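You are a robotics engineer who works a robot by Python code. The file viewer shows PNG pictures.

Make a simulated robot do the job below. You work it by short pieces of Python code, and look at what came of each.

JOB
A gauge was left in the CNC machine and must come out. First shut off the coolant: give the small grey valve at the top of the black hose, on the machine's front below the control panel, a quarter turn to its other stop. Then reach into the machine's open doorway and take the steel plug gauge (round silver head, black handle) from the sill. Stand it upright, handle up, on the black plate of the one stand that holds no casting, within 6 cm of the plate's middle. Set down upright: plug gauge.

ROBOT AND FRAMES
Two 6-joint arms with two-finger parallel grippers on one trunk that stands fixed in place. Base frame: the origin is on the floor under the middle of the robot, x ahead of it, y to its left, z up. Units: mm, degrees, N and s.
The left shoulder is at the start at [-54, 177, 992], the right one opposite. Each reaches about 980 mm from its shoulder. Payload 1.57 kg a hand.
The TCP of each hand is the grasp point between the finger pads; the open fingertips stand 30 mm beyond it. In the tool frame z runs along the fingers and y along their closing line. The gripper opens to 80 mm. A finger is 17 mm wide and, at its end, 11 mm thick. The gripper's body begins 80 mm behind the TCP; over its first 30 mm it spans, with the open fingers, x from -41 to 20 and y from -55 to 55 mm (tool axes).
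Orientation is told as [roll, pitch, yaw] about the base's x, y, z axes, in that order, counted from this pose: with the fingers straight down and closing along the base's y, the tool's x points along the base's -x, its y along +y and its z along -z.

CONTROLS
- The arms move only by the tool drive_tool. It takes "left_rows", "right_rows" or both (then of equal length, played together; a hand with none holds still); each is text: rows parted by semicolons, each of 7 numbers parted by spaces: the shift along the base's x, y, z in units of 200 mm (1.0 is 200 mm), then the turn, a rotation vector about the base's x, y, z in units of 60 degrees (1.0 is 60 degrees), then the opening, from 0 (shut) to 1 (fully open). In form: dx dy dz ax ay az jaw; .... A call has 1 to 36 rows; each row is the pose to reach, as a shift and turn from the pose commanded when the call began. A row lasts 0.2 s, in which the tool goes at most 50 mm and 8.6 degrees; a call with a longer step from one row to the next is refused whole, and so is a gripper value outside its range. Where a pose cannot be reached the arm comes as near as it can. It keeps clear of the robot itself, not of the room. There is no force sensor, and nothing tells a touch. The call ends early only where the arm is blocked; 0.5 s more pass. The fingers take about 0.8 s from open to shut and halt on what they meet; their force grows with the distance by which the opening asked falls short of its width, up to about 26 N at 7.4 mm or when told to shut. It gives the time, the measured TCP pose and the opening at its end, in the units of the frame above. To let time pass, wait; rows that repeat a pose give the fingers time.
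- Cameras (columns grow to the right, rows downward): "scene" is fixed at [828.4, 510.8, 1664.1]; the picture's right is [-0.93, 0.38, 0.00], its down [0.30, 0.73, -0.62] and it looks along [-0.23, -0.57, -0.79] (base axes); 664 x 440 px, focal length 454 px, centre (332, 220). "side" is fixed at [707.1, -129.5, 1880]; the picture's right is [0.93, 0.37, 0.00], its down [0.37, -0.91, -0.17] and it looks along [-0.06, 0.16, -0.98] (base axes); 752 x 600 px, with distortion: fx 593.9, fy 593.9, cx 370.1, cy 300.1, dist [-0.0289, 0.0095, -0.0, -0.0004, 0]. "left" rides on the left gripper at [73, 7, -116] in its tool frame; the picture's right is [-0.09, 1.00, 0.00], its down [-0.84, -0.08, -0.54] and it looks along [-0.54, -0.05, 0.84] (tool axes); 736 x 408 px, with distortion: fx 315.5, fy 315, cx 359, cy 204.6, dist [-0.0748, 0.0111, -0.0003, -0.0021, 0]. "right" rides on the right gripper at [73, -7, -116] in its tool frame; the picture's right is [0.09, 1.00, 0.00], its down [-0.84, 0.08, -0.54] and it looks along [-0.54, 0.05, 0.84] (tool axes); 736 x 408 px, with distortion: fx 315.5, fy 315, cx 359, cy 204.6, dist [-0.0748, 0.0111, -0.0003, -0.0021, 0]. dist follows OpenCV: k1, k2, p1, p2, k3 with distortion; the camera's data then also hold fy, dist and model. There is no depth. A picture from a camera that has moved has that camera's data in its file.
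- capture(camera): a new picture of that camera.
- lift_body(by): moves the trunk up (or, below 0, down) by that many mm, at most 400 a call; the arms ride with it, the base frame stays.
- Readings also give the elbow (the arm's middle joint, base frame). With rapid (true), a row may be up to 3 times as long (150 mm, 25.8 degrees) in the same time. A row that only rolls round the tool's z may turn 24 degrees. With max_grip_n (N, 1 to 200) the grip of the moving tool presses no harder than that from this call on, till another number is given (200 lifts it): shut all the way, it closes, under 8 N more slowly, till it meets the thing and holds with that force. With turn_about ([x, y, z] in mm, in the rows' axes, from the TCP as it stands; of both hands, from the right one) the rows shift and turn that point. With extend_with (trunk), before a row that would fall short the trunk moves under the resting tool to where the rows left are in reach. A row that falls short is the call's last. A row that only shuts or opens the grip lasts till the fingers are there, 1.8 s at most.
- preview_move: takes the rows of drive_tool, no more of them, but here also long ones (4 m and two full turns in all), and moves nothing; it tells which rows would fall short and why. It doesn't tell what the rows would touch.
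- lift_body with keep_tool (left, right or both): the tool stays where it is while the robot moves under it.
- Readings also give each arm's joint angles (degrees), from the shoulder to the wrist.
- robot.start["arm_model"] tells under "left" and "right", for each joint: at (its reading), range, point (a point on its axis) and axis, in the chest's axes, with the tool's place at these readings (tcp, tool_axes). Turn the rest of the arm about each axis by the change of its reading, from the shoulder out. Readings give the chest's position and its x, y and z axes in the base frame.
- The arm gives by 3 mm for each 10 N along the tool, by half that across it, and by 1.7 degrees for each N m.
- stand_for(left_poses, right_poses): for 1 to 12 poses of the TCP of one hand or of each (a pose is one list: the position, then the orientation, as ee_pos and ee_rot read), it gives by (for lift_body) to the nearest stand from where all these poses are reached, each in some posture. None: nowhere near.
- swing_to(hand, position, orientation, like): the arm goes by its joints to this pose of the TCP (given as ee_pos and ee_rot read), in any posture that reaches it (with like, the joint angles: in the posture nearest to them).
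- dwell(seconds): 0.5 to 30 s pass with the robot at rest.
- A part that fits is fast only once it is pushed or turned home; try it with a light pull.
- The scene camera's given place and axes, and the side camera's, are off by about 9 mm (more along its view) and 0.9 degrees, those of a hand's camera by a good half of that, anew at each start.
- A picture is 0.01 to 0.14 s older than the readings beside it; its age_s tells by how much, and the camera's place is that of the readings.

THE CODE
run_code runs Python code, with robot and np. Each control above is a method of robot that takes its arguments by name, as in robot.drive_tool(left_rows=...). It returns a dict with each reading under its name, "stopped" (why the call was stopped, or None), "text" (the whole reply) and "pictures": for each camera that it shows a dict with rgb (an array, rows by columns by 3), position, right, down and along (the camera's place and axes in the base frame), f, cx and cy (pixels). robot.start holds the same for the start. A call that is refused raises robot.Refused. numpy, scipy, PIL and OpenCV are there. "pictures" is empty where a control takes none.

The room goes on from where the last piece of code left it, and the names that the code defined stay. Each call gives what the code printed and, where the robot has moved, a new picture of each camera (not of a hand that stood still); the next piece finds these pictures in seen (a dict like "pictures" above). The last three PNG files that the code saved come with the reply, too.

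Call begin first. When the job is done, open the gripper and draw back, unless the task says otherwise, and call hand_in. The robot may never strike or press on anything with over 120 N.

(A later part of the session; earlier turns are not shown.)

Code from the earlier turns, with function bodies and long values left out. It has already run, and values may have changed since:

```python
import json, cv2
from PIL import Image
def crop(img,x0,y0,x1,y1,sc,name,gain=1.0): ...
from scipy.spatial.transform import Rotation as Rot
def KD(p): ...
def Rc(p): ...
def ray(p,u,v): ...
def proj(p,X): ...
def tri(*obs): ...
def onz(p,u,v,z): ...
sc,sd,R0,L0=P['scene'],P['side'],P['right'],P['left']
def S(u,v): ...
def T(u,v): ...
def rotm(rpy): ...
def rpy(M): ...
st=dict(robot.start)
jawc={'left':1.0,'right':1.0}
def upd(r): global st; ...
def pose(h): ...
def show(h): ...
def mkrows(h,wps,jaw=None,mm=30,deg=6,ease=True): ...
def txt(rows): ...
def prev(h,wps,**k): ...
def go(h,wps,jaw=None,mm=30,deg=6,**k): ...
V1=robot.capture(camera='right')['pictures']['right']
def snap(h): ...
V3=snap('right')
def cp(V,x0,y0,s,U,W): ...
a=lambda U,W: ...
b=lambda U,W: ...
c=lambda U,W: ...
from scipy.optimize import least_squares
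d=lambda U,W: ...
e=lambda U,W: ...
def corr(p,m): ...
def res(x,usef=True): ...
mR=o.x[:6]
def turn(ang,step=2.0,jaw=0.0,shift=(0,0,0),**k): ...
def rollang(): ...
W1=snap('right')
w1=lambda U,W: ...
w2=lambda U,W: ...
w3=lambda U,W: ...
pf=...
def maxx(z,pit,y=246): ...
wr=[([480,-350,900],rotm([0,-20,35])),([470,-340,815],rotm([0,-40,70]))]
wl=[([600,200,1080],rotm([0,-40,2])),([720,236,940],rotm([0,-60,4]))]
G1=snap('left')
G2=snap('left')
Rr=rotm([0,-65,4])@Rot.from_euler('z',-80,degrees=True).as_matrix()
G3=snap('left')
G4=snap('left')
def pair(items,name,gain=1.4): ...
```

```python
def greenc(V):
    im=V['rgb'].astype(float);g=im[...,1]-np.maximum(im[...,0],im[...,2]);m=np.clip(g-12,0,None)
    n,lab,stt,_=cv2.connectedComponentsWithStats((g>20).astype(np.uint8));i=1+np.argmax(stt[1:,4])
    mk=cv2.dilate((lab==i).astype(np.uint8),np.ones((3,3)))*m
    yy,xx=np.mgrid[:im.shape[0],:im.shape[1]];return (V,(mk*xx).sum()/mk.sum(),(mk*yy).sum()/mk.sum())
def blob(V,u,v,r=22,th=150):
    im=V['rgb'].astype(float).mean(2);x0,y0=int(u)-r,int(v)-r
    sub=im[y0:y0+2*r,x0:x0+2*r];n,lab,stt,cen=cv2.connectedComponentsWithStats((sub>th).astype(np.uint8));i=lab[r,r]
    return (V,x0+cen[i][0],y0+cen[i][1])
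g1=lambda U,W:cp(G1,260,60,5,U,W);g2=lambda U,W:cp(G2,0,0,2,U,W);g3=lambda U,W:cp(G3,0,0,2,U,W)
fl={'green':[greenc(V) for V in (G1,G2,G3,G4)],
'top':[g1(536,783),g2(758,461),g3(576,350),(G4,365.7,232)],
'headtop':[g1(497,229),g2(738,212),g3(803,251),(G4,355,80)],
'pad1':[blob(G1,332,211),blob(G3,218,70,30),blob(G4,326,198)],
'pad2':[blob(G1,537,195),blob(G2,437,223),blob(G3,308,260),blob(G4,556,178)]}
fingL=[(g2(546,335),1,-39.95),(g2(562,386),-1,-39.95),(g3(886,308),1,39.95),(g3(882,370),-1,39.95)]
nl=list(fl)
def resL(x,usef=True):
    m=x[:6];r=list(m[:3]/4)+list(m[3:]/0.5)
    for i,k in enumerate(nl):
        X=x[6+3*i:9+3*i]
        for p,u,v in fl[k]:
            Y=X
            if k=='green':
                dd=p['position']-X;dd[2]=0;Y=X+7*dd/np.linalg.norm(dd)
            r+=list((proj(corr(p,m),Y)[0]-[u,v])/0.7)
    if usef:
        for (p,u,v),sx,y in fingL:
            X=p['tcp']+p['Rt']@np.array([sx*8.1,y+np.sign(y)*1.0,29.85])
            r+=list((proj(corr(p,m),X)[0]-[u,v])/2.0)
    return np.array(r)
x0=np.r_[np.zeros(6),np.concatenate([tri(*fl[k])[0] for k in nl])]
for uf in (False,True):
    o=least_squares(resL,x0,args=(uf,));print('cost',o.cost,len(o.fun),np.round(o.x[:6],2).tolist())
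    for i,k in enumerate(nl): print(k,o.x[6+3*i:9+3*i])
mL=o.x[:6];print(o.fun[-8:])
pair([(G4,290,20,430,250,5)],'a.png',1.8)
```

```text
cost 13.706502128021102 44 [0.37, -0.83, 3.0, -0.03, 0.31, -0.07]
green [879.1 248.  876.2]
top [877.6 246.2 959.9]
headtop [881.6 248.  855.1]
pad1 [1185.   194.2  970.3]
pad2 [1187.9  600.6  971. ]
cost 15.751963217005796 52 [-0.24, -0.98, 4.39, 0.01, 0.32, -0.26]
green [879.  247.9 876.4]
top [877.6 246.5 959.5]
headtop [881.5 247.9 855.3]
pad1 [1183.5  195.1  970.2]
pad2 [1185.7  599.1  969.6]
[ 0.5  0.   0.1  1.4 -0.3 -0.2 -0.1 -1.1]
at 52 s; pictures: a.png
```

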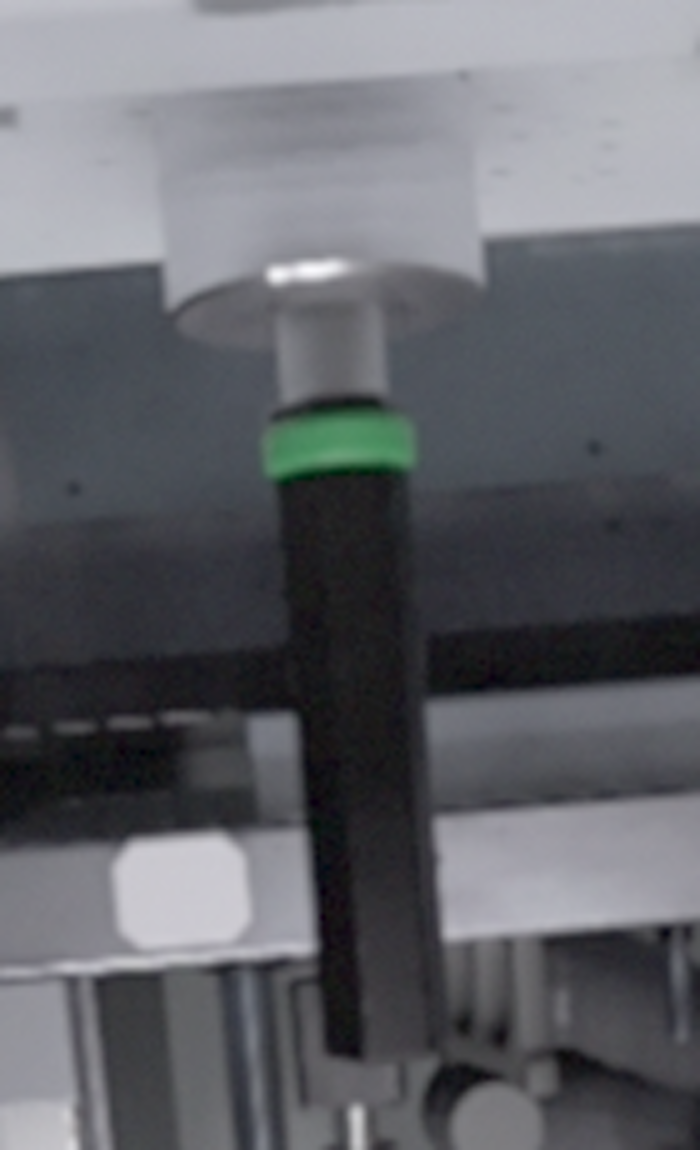

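```python
pair([(G2,335,110,415,240,7),(G4,320,110,400,240,7)],'a.png',2.6)
gax=np.array([879,247.3,922.])
for yaw in (8,12,16,20):
  for pit in (-72,-76):
    Rq=rotm([0,pit,yaw]);t=gax-13*Rq[:,2]
    print(yaw,pit,t,end=' ')
    prev('left',[(t-70*Rq[:,2],Rq),(t,Rq),(t+[0,0,40],Rq)])
```

```text
8 -72 [866.8 245.6 926. ] every row is in reach
8 -76 [866.5 245.5 925.1] every row is in reach
12 -72 [866.9 244.7 926. ] every row is in reach
12 -76 [866.7 244.7 925.1] every row is in reach
16 -72 [867.1 243.9 926. ] every row is in reach
16 -76 [866.9 243.8 925.1] every row is in reach
20 -72 [867.4 243.1 926. ] every row is in reach
20 -76 [867.1 243.  925.1] every row is in reach
at 52 s; pictures: scene, side, a.png
```

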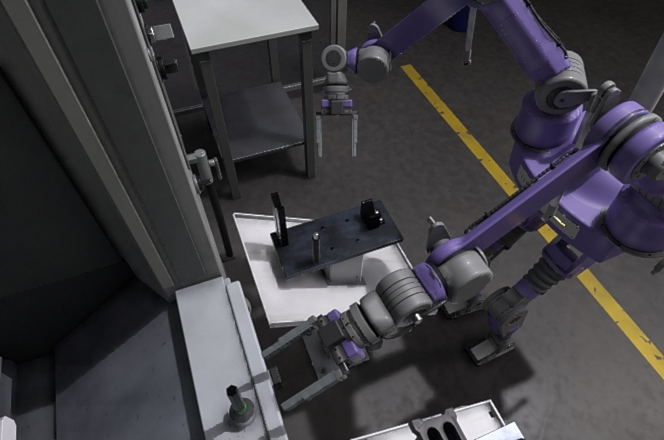

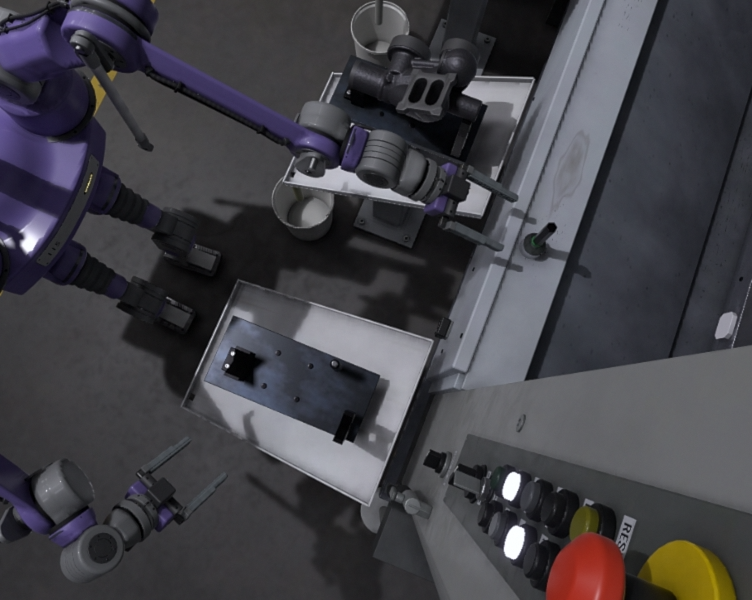

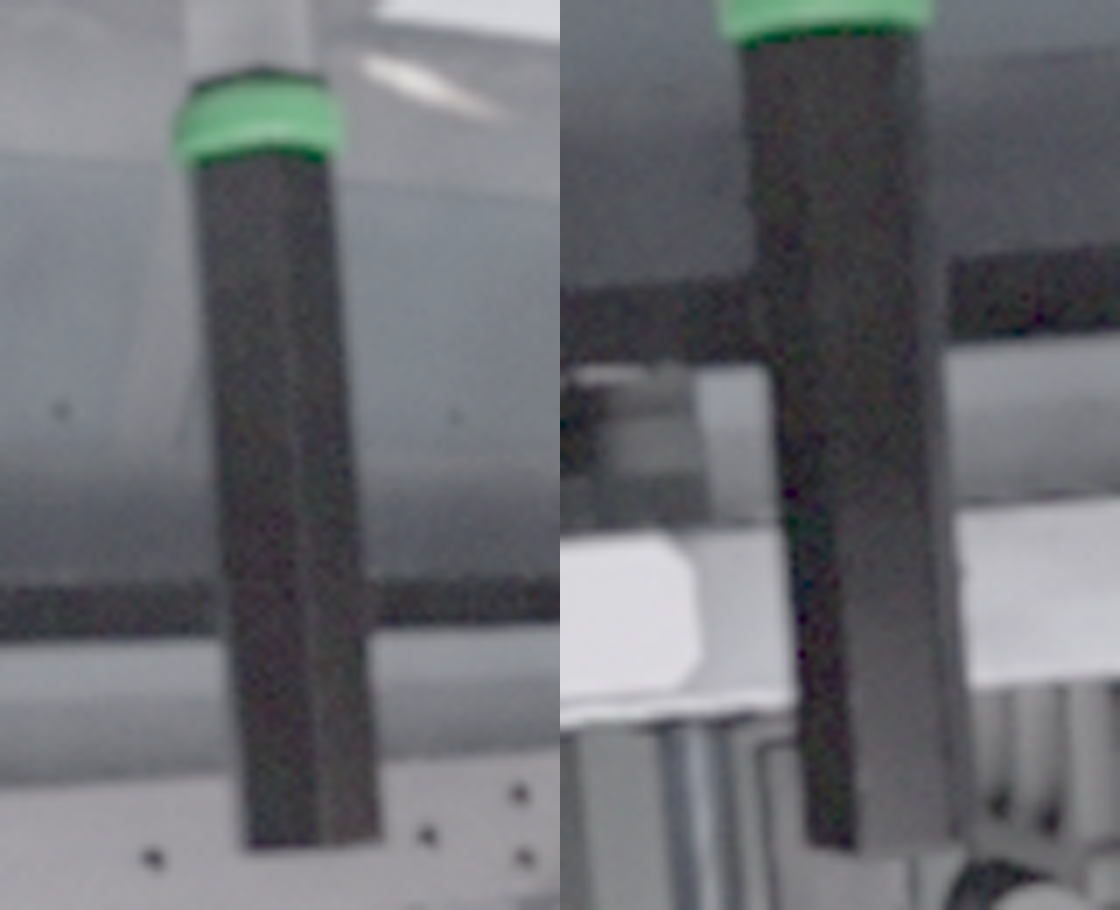

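```python
Rq=rotm([0,-74,20]);tg=gax-13*Rq[:,2]
go('left',[(tg-65*Rq[:,2],Rq)],mm=15,deg=3)
go('left',[(tg,Rq)],jaw=0.7,mm=8)
G5=snap('left');q=corr(G5,mL)
p,R=pose('left');print('axis in tool',R.T@(gax-p), proj(q,[[879,247.9,876.4],[877.6,246.5,959.5]]),greenc(G5)[1:])
r=robot.capture(camera='side')['pictures']['side'];crop(r['rgb'],480,180,600,290,8,'b.png',1.5)
r=robot.capture(camera='scene')['pictures']['scene'];crop(r['rgb'],190,340,330,440,7,'c.png',1.5)
```

```text
t 53.6 left [808.1, 222.5, 944.9] [0.6, -74.1, 19.4] w 79.9 q [-2.4, 49.6, 0.0, 111.6, -68.8, 23.2, 73.0] elb [233.6, 164.6, 1179.3] chest [-84.0, 0.5, 997.7] stopped None
["left joints allow a turn about the tool's z of: [240.0, -100.0]"]
t 55.7 left [868.3, 243.0, 924.6] [0.6, -74.1, 19.4] w 56.0 q [-0.5, 63.1, 0.0, 100.9, -67.1, 21.5, 71.2] elb [270.1, 172.8, 1103.6] chest [-83.9, 0.5, 997.6] stopped None
["left joints allow a turn about the tool's z of: [240.0, -100.0]"]
axis in tool [-0.7  0.4 11.8] [[350.   89.4]
 [364.8 270.6]] (np.float64(351.4946561701684), np.float64(85.36515301600542))
at 56 s; pictures: scene, left, side, b.png, c.png
```

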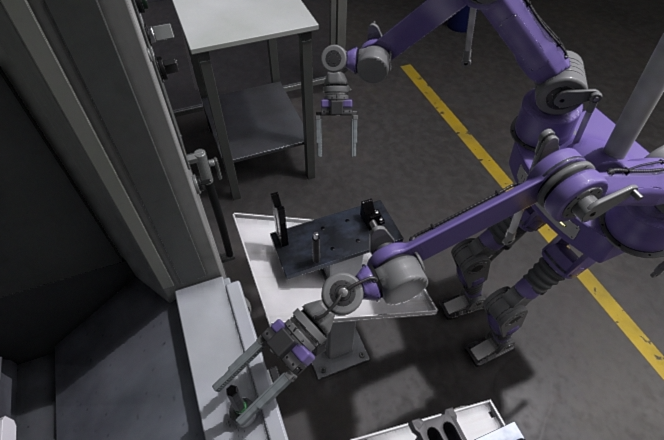

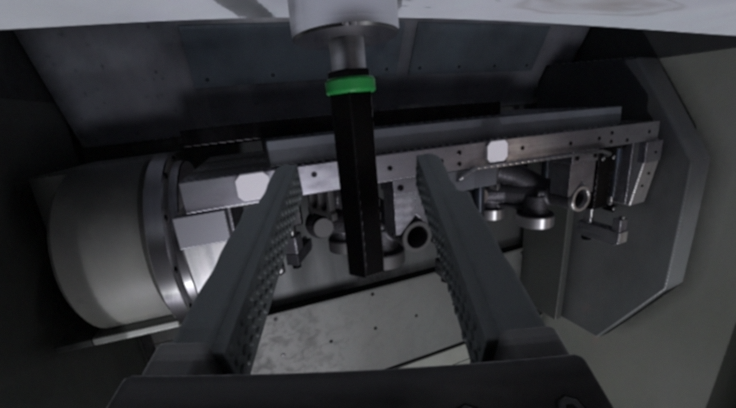

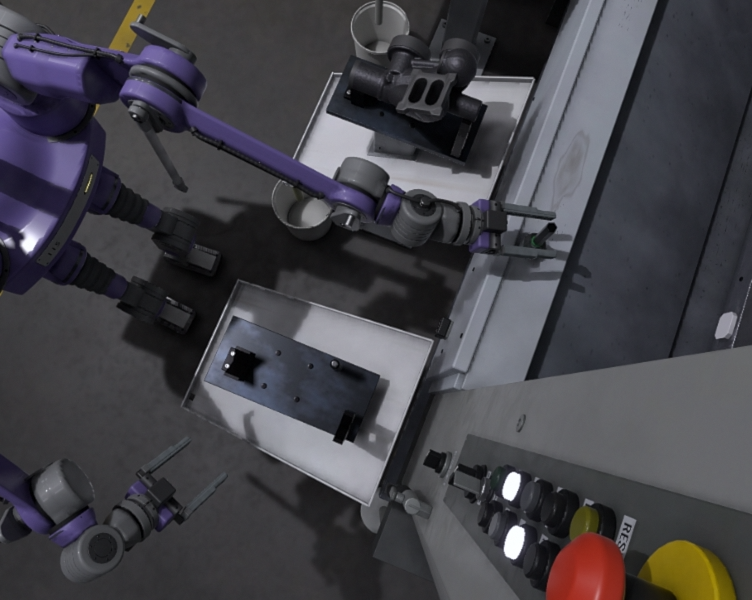

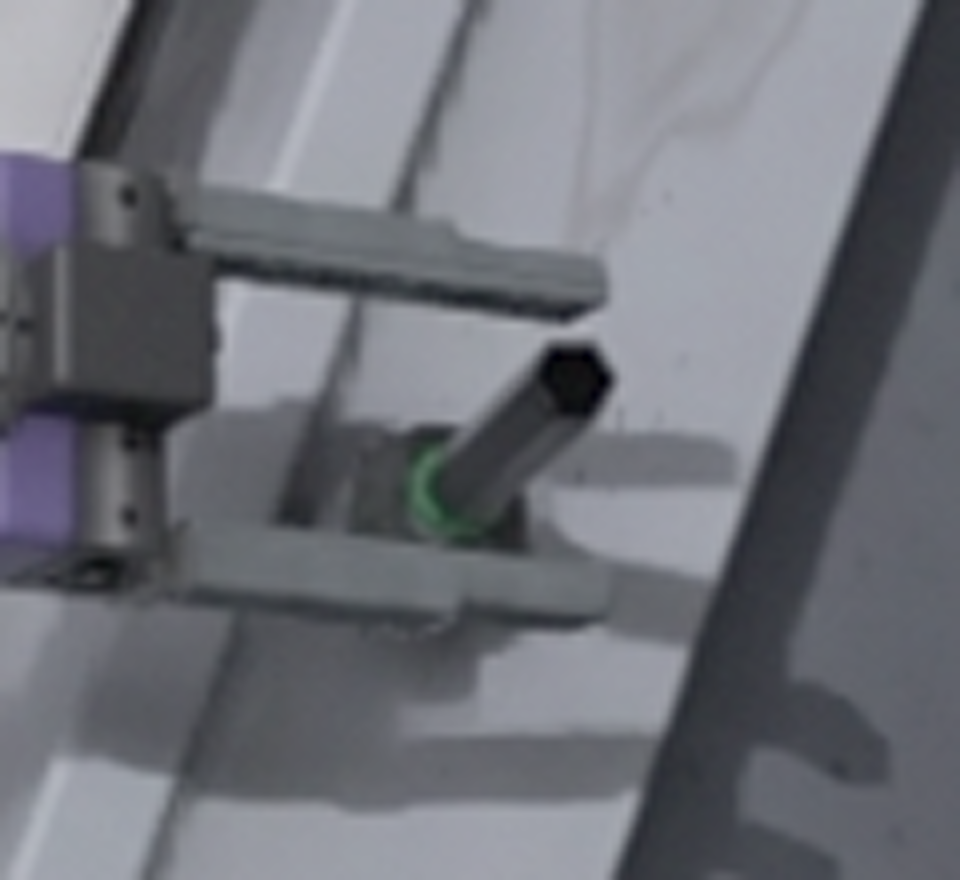

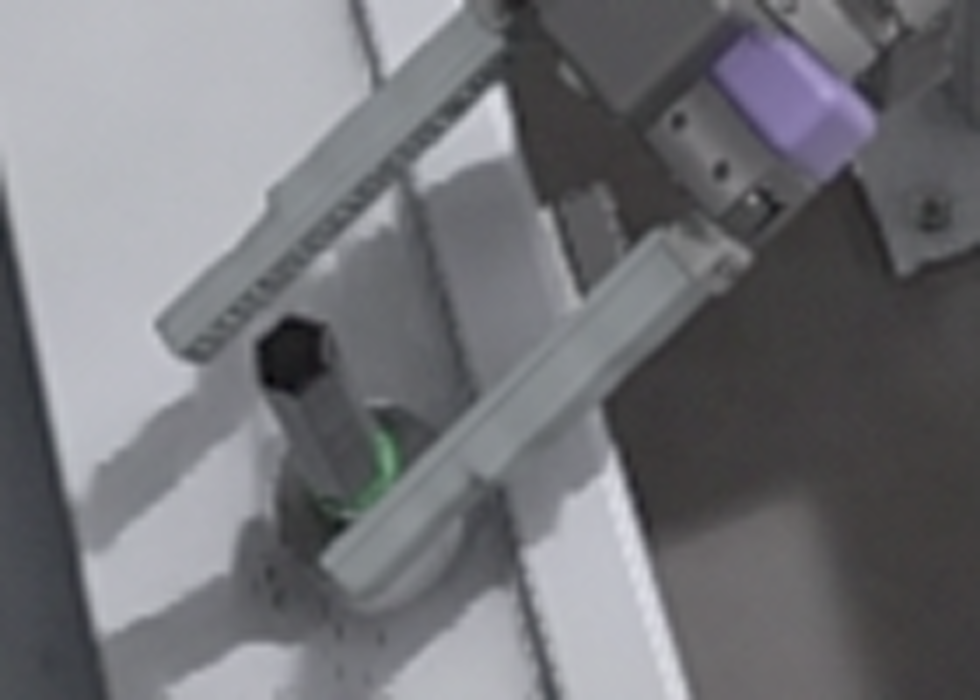

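```python
rows=[[0,0,0,0,0,0,j] for j in (0.5,0.36,0.3,0.25,0.2,0.15,0.0,0.0)]
upd(robot.drive_tool(left_rows=txt(rows)));jawc['left']=0.0;show('left')
G6=snap('left');pg,Rgr=pose('left')
go('left',[(pg+[0,0,15],None)],mm=4)
G7=snap('left')
print(greenc(G5)[1:],greenc(G6)[1:],greenc(G7)[1:])
pair([(G6,270,0,440,300,3),(G7,270,0,440,300,3)],'a.png',1.8)
```

```text
t 58.5 left [867.9, 243.2, 924.9] [-0.3, -73.8, 20.3] w 18.6 q [-0.5, 63.0, 0.0, 100.8, -66.3, 21.6, 70.7] elb [270.1, 172.8, 1103.6] chest [-84.0, 0.5, 997.6] stopped None
t 59.6 left [867.7, 241.3, 939.2] [-0.2, -73.7, 20.3] w 18.6 q [-0.5, 61.9, 0.0, 99.1, -66.2, 21.6, 70.6] elb [268.3, 172.0, 1109.8] chest [-83.7, 0.6, 997.7] stopped None
["left joints allow a turn about the tool's z of: [240.0, -100.0]"]
(np.float64(351.4946561701684), np.float64(85.36515301600542)) (np.float64(346.5248081288509), np.float64(85.02172738082369)) (np.float64(346.52481968604155), np.float64(85.04024486332504))
at 60 s; pictures: scene, left, side, a.png
```

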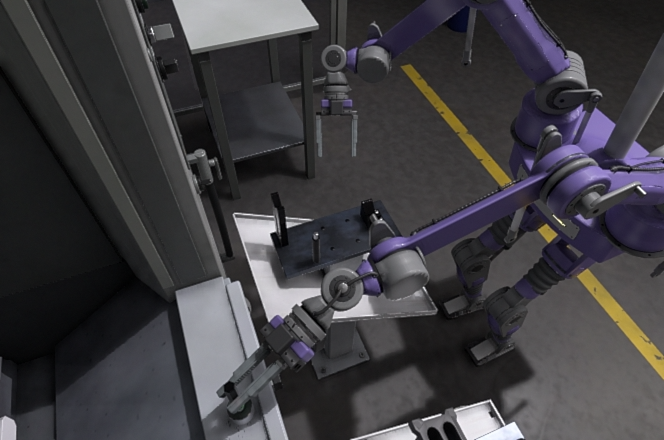

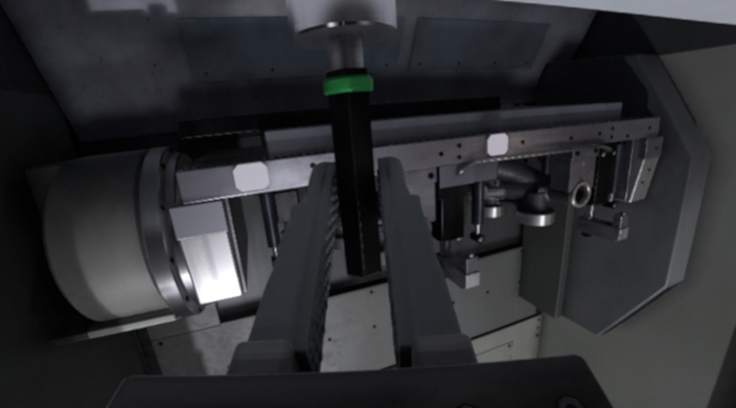

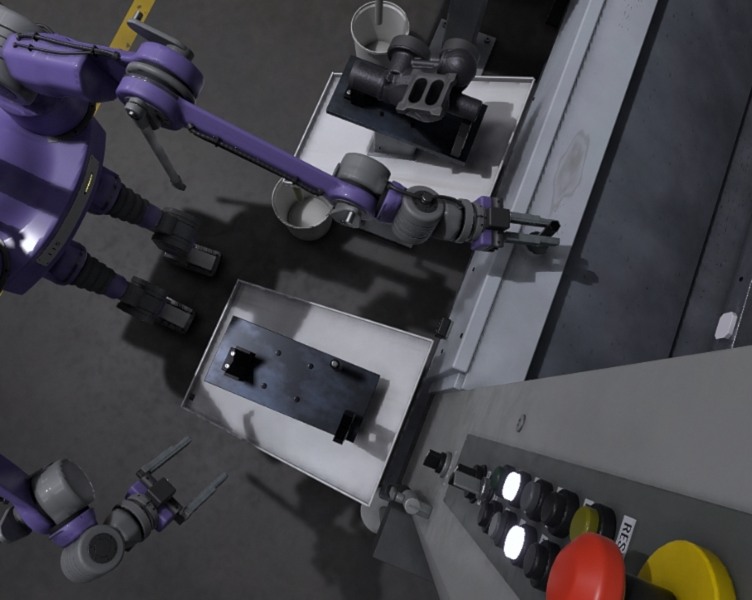

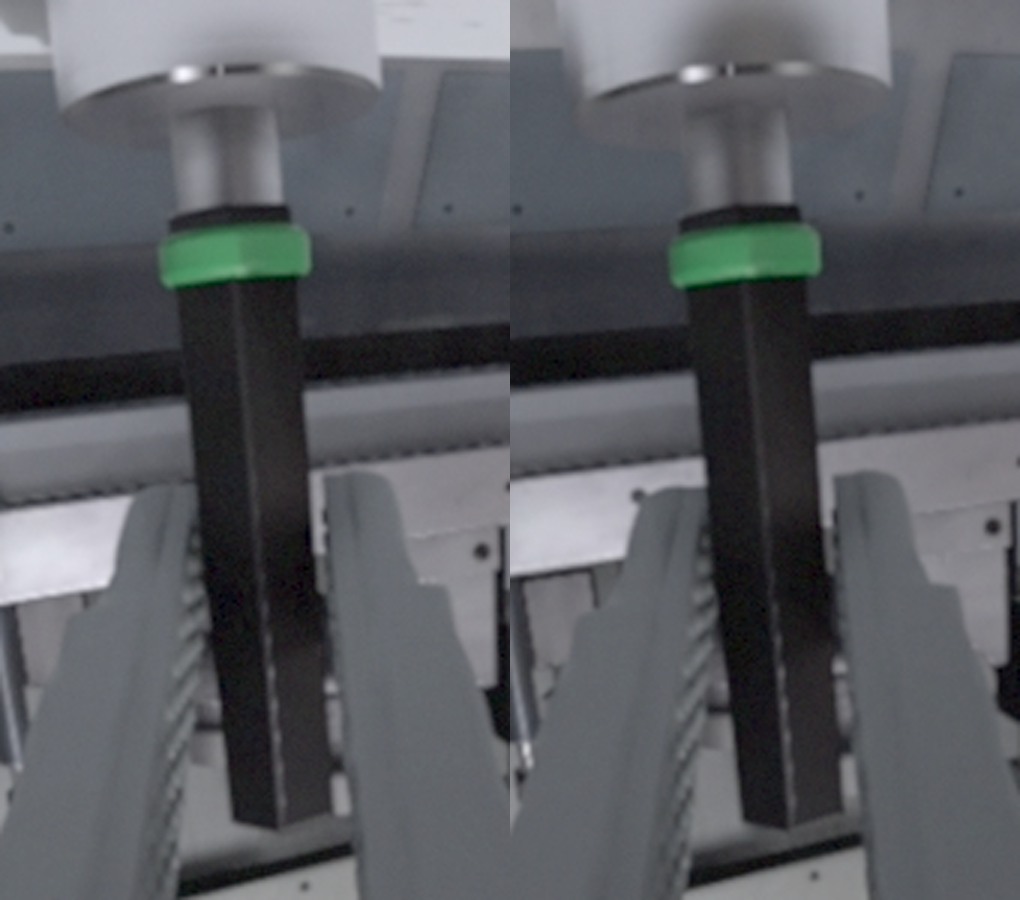

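```python
p,R=pose('left')
go('left',[(p+[-3,0,45],None),([760,200,995],None)],mm=12)
G8=snap('left');print(greenc(G8)[1:])
# gauge axis point (at grip height) in tool frame
gt=Rgr.T@(gax-pg);print(gt)
def yawR(a): return Rot.from_euler('z',a,degrees=True).as_matrix()@rotm([0,-73.9,0])
Rp=yawR(-40)
cen=np.array([546,-134.5,0])
def tcp_for(z,R=Rp): return np.array([cen[0],cen[1],z])-R@gt
wl=[([640,60,990],yawR(0)),(tcp_for(985),Rp)]
prev('left',wl+[(tcp_for(800),Rp)],mm=30,deg=4)
```

```text
t 62.8 left [760.1, 201.1, 995.6] [-0.2, -73.8, 20.3] w 18.6 q [-4.6, 37.4, 0.0, 112.4, -69.7, 25.4, 74.4] elb [190.7, 159.5, 1232.6] chest [-83.9, 0.6, 997.7] stopped None
["left joints allow a turn about the tool's z of: [240.0, -90.0]"]
(np.float64(346.726081910131), np.float64(85.00779306914276))
[-0.5  0.1 12.2]
every row is in reach
at 63 s; pictures: scene, left, side
```

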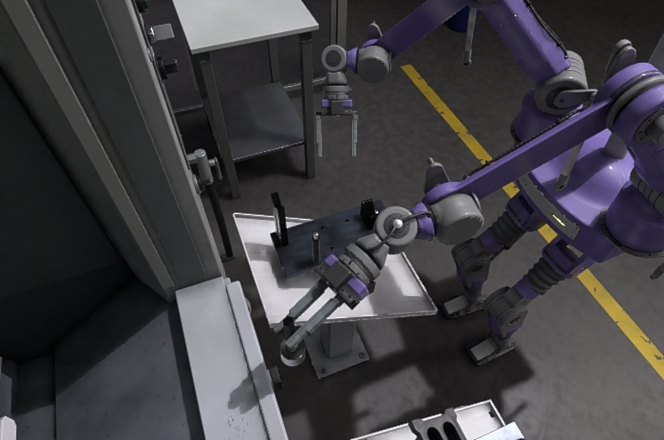

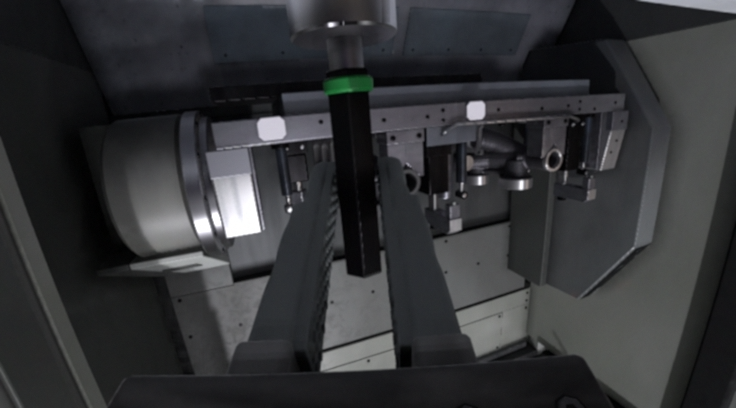

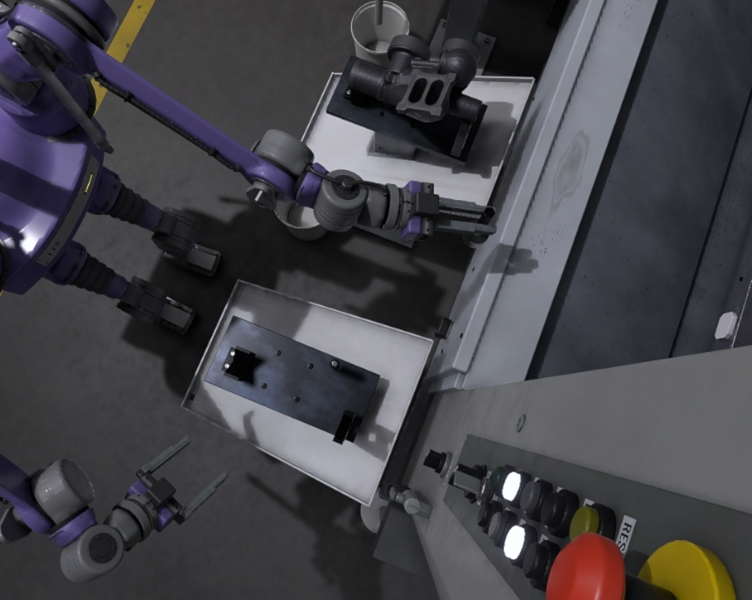

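```python
go('left',wl,mm=16,deg=2)
go('left',[(tcp_for(850),Rp)],mm=12)
G9=snap('left');print(greenc(G9)[1:])
O2=snap('right')
pair([(O2,250,100,470,340,4)],'a.png',1.8)
```

```text
t 69.7 left [538.1, -127.1, 988.5] [-0.7, -74.0, -39.2] w 18.6 q [-21.8, 18.9, 0.0, 131.0, 59.6, 19.6, -66.2] elb [92.9, 136.0, 1300.0] chest [-83.9, 0.4, 997.7] stopped None
["left joints allow a turn about the tool's z of: [100.0, -240.0]"]
t 72.4 left [536.1, -125.7, 852.3] [0.8, -73.7, -40.8] w 18.6 q [-21.0, 39.9, 0.0, 152.6, 60.4, 20.2, -67.4] elb [188.0, 98.0, 1226.7] chest [-83.7, 0.5, 997.7] stopped None
["left joints allow a turn about the tool's z of: [100.0, -240.0]"]
(np.float64(343.79399849962493), np.float64(85.40570142535634))
at 72 s; pictures: scene, left, side, a.png
```

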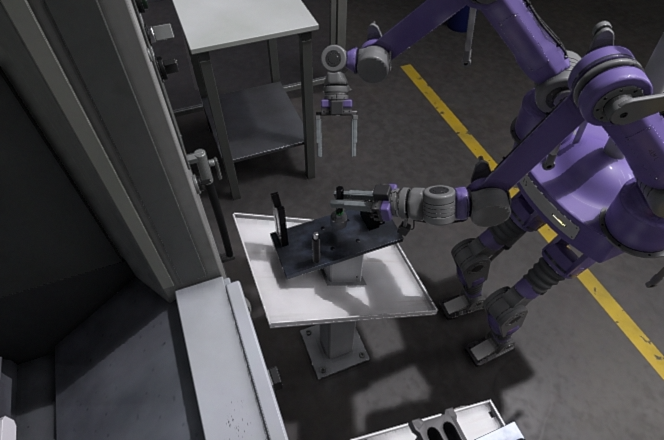

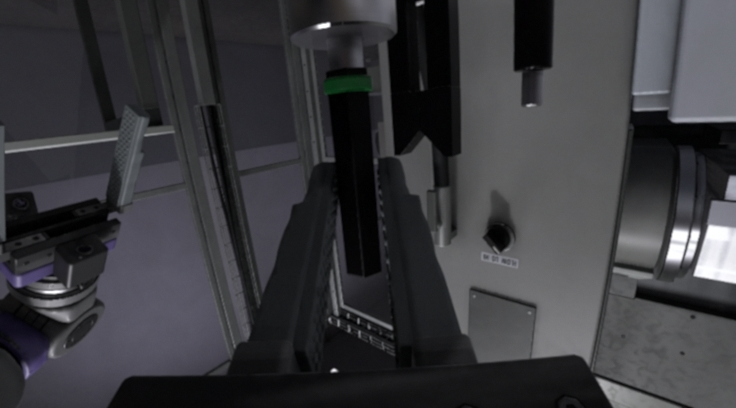

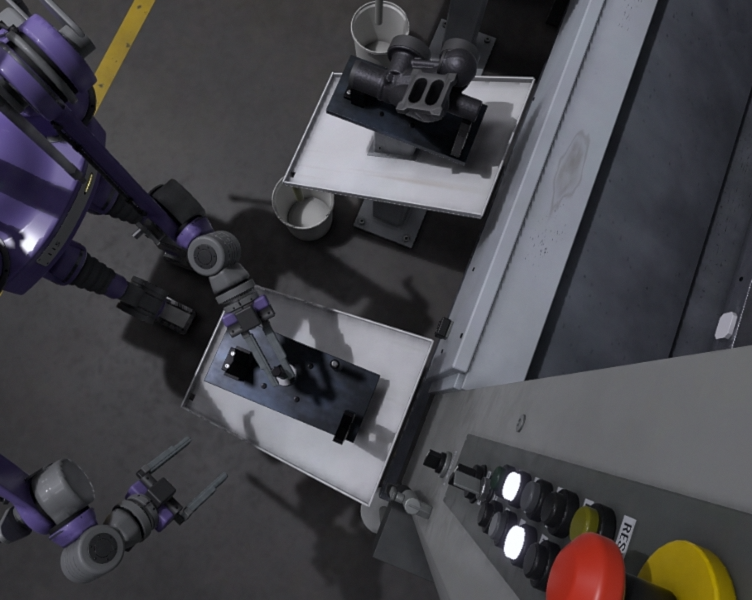

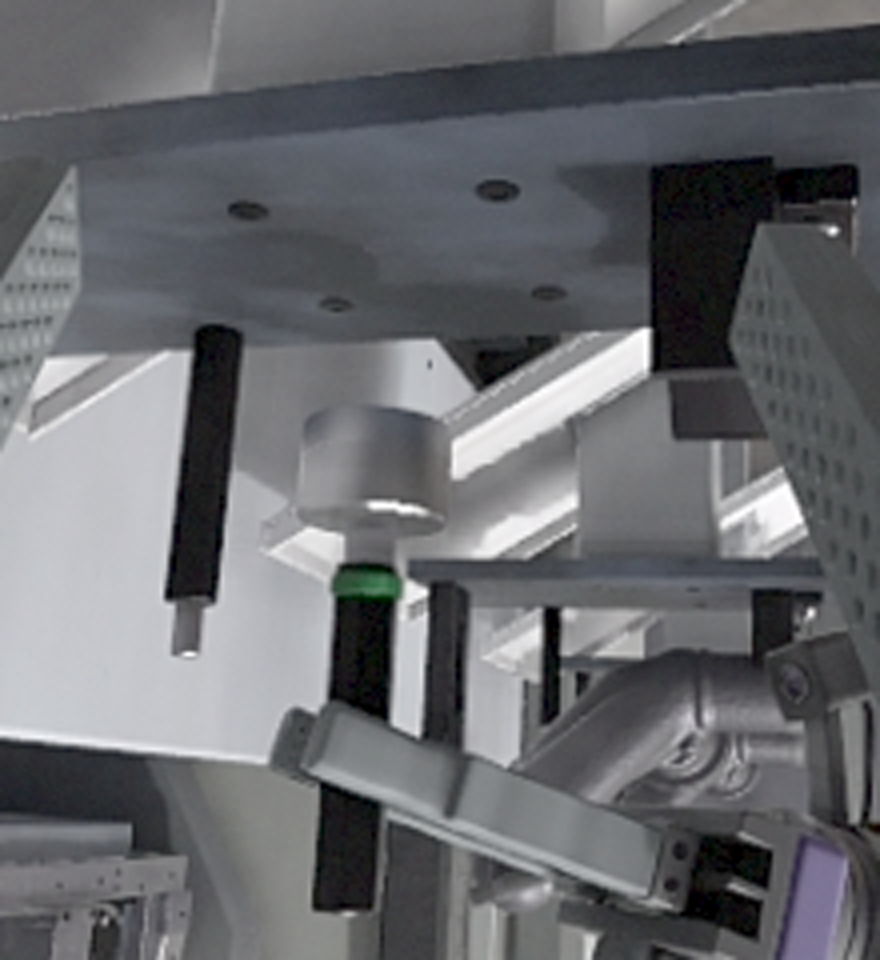

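```python
o2=lambda U,W:cp(O2,250,100,4,U,W)
pf['h1']+=[o2(497,190)];pf['h2']+=[o2(548,293)];pf['h3']+=[o2(248,210)];pf['h4']+=[o2(336,304)];pf['pin']+=[o2(186,654)]
for k in ('h1','h2','h3','h4','pin'): print(k,*tri(*[(corr(p,mR),u,w) for p,u,w in pf[k]]))
def zat(V,u,v,xy,off=0):
    o_,d_=ray(V,u,v);h=np.linalg.norm(np.array(xy[:2])-o_[:2])-off
    return o_+d_*h/np.linalg.norm(d_[:2])
p,R=pose('left');gc=p+R@gt;print('grip pt',gc)
q=corr(O2,mR)
print('bottom near edge',zat(q,*o2(378,408)[1:],gc,20.5))
print('head top near edge',zat(q,*o2(372,503)[1:],gc,20.5))
print('green',zat(q,*o2(367,583)[1:],gc,8))
print('top',zat(q,*o2(344,910)[1:],gc,0))
print('h1 by xy',zat(q,*o2(497,190)[1:],[505.9,-169.3]),zat(q,*o2(336,304)[1:],[575.4,-99.6]))
Image.fromarray(cv2.resize((255*(O2['rgb'][::-1,::-1]/255)**(1/1.6)).astype(np.uint8),None,fx=2,fy=2,interpolation=cv2.INTER_CUBIC)).save('a.png')
```

```text
h1 [ 505.6 -168.8  704. ] [0.8 0.7 1.7 1.8]
h2 [505.4 -99.1 704.8] [0.9 0.9 1.8 1.8]
h3 [ 576.1 -168.8  704.1] [0.7 1.8 1.9]
h4 [575.6 -98.6 704.5] [0.9 0.7 1.7 1.8]
pin [624.1 -81.2 817.2] [1.1 1.  1.5 0.9]
grip pt [ 545.2 -133.3  849.4]
bottom near edge [ 538.  -152.5  757.1]
head top near edge [ 537.9 -152.4  783.1]
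green [ 541.9 -140.6  802.3]
top [ 544.7 -133.1  886. ]
h1 by xy [ 503.8 -168.8  703.7] [573.7 -98.9 704.2]
at 72 s; pictures: a.png
```

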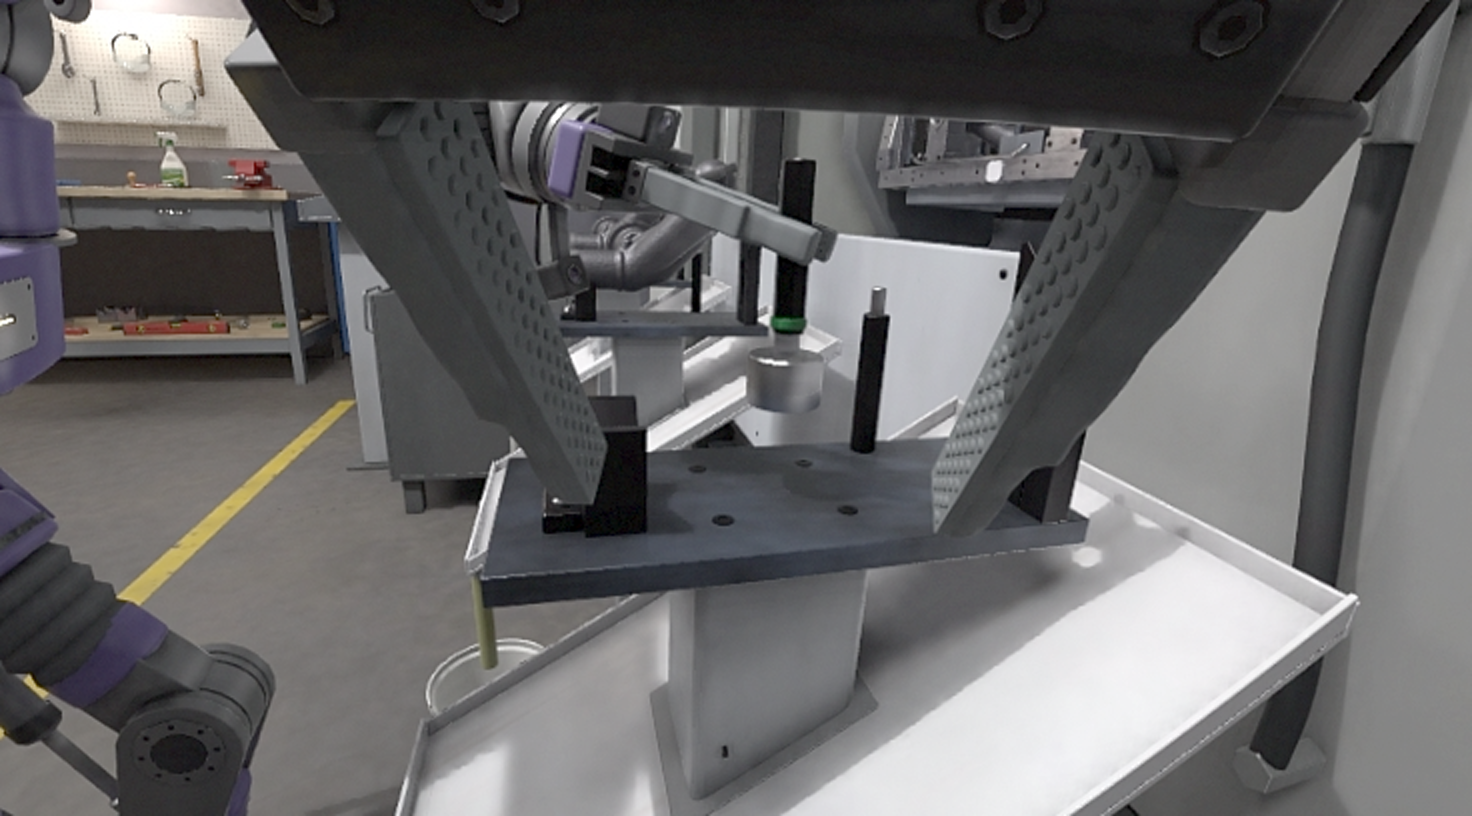

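```python
p,R=pose('left')
go('left',[(p+[1,-1,-45],None)],mm=6)
O3=snap('right');G10=snap('left');print(greenc(G10)[1:],greenc(O3)[1:])
p,R=pose('left');gc=p+R@gt;print('grip pt',gc,'up in tool vs grasp',np.degrees(np.arccos((R@Rgr.T)[2,2])))
pair([(O3,280,120,420,300,6)],'a.png',1.8)
```

```text
t 74.3 left [536.9, -127.9, 806.9] [0.8, -73.8, -40.7] w 18.6 q [-20.9, 47.6, 0.0, 157.8, 60.5, 20.3, -67.6] elb [216.2, 86.2, 1190.7] chest [-83.7, 0.4, 997.7] stopped None
["left joints allow a turn about the tool's z of: [100.0, -240.0]"]
(np.float64(343.2404076738609), np.float64(86.07873701039169)) (np.float64(345.9393468118196), np.float64(205.56454121306376))
grip pt [ 546.  -135.4  804. ] up in tool vs grasp 0.3068858703482927
at 74 s; pictures: scene, left, side, a.png
```

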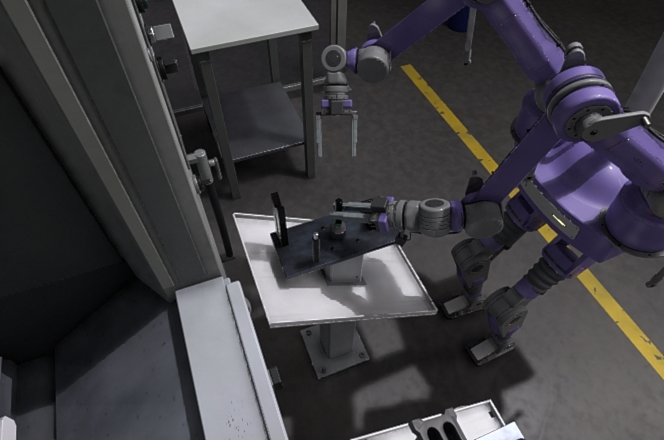

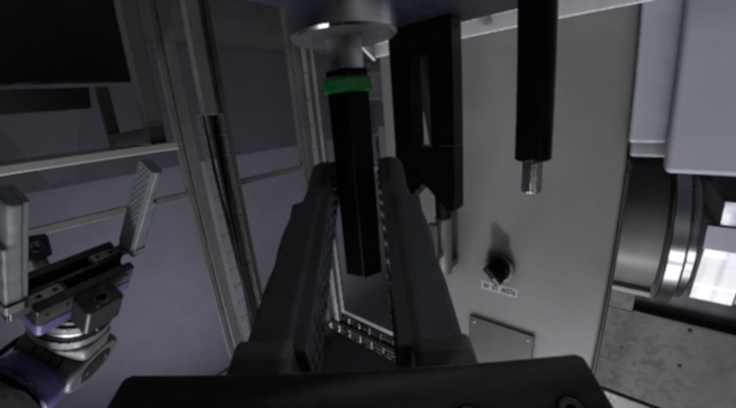

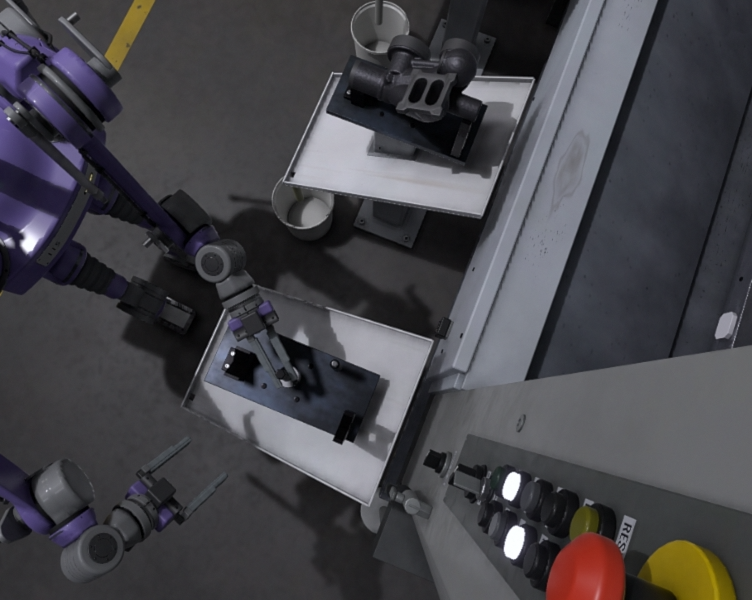

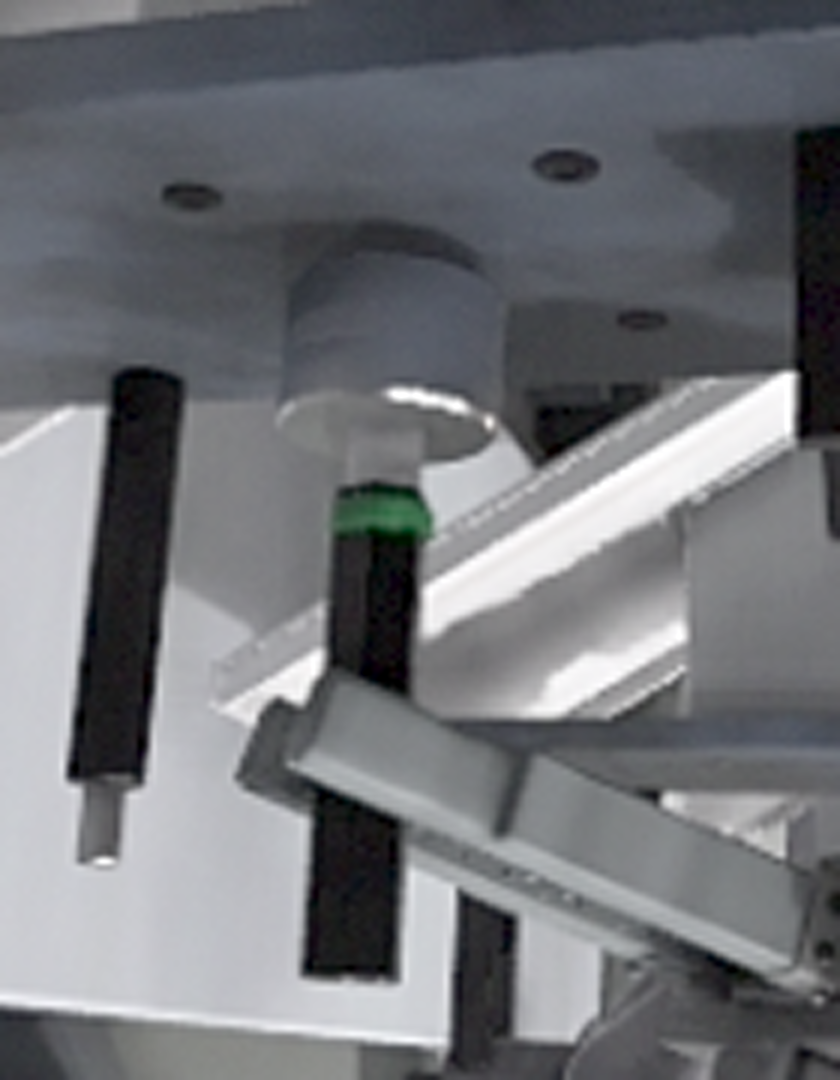

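```python
last=greenc(O3)[2];tot=0
for i,dz in enumerate((4,2,2,2,1.5,1.5)):
    upd(robot.drive_tool(left_rows=txt([[0,0,-dz/400,0,0,0,0],[0,0,-dz/200,0,0,0,0]])));tot+=dz
    O=snap('right');G=snap('left');v=greenc(O)[2]
    print(tot,st['left_ee_pos'],st['left_ee_rot'],'ring moved px',round(last-v,2),'in hand',np.round(greenc(G)[1:],2).tolist())
    mv=last-v;last=v
    if i>0 and mv<0.3*dz*0.87: break
pair([(O,280,120,420,300,6)],'a.png',1.8)
```

```text
4 [536.8, -127.3, 803.5] [0.8, -73.8, -40.7] ring moved px 2.69 in hand [343.77, 85.77]
6 [537.1, -125.8, 801.3] [0.8, -73.8, -40.7] ring moved px 1.69 in hand [344.25, 85.67]
8 [535.3, -127.3, 800.5] [0.7, -74.0, -40.5] ring moved px 1.66 in hand [343.52, 85.76]
10 [535.5, -127.0, 800.4] [0.0, -73.9, -39.9] ring moved px 0.3 in hand [343.65, 85.62]
at 77 s; pictures: scene, left, side, a.png
```

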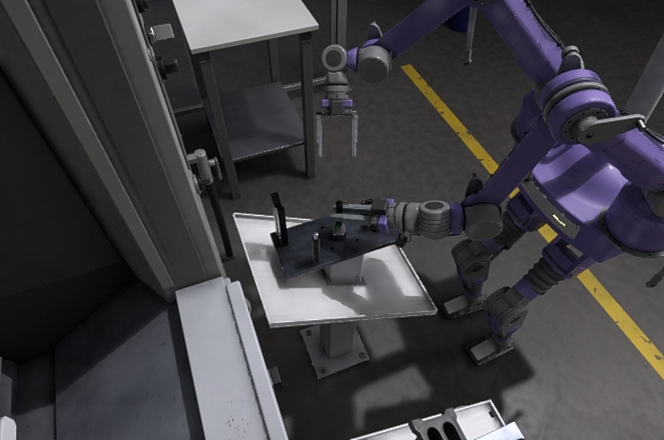

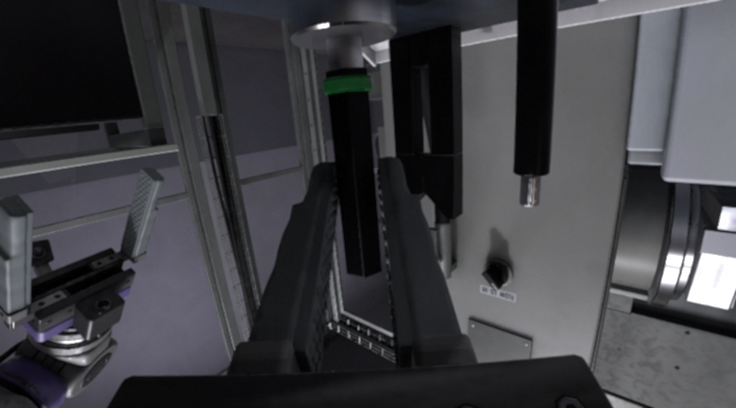

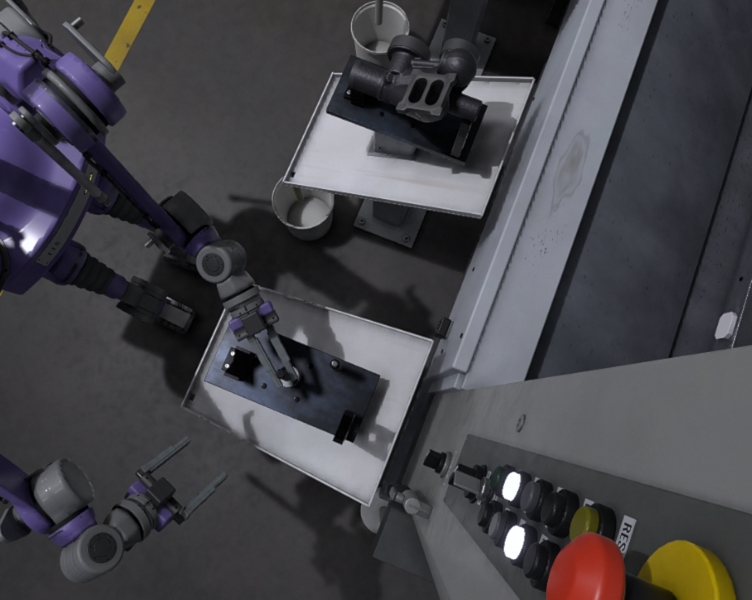

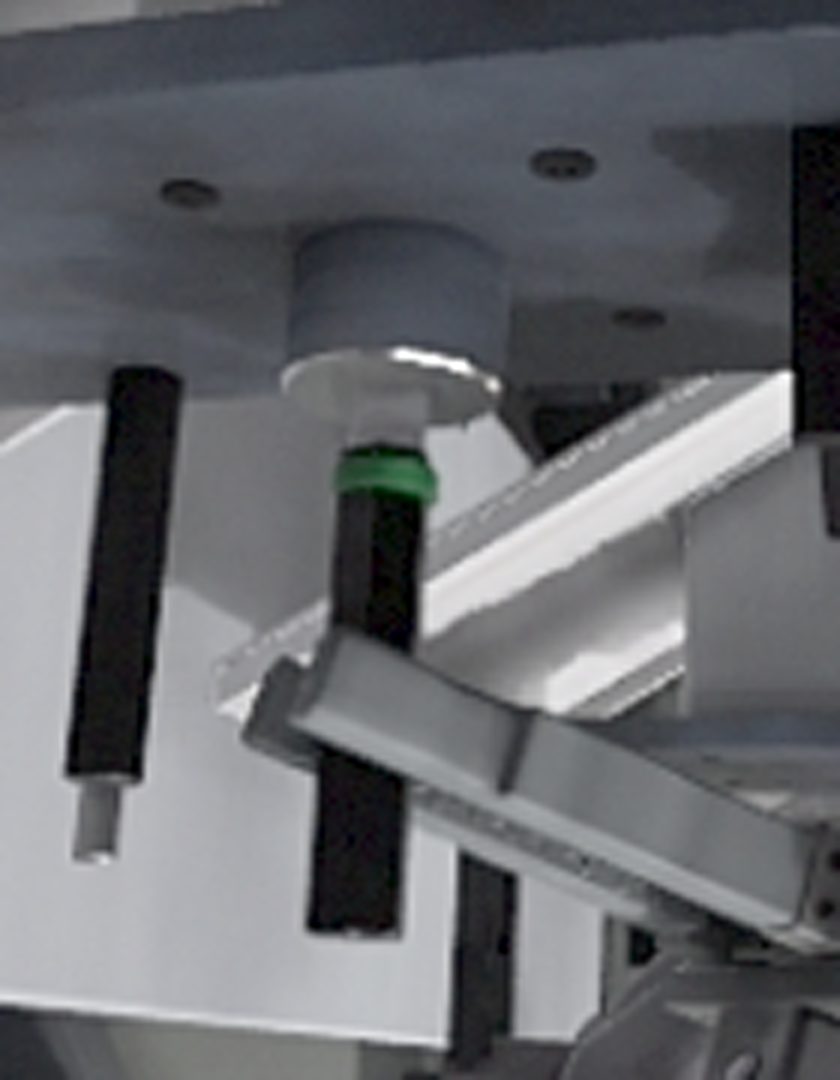

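```python
rows=[[0,0,0,0,0,0,j] for j in (0.15,0.2,0.25,0.3,0.4,0.55,0.7,0.7)]
upd(robot.drive_tool(left_rows=txt(rows)));jawc['left']=0.7;show('left')
Oa=snap('right');print(greenc(O)[1:],greenc(Oa)[1:])
p,R=pose('left')
assert abs(greenc(Oa)[1]-greenc(O)[1])<3
go('left',[(p+[-8,7,30],None),(p+[-20,17,120],None)],mm=12)
Ob=snap('right');print(greenc(Ob)[1:])
pair([(Ob,280,120,420,300,6)],'a.png',1.8)
```

```text
t 79.4 left [536.6, -127.5, 798.0] [-0.1, -73.8, -40.3] w 56.6 q [-20.6, 49.3, 0.0, 158.8, 61.2, 20.8, -68.1] elb [217.3, 82.6, 1178.1] chest [-84.0, 0.5, 997.6] stopped None
(np.float64(347.2960893854749), np.float64(199.2290502793296)) (np.float64(346.9167502507523), np.float64(199.76328986960883))
t 82.0 left [515.4, -110.1, 916.6] [-0.1, -73.8, -40.1] w 56.6 q [-20.3, 26.9, 0.0, 145.8, 61.4, 21.1, -68.4] elb [130.5, 124.3, 1277.2] chest [-84.1, 0.5, 997.6] stopped None
["left joints allow a turn about the tool's z of: [100.0, -240.0]"]
(np.float64(346.73485967503694), np.float64(199.65878877400294))
at 82 s; pictures: scene, left, side, a.png
```

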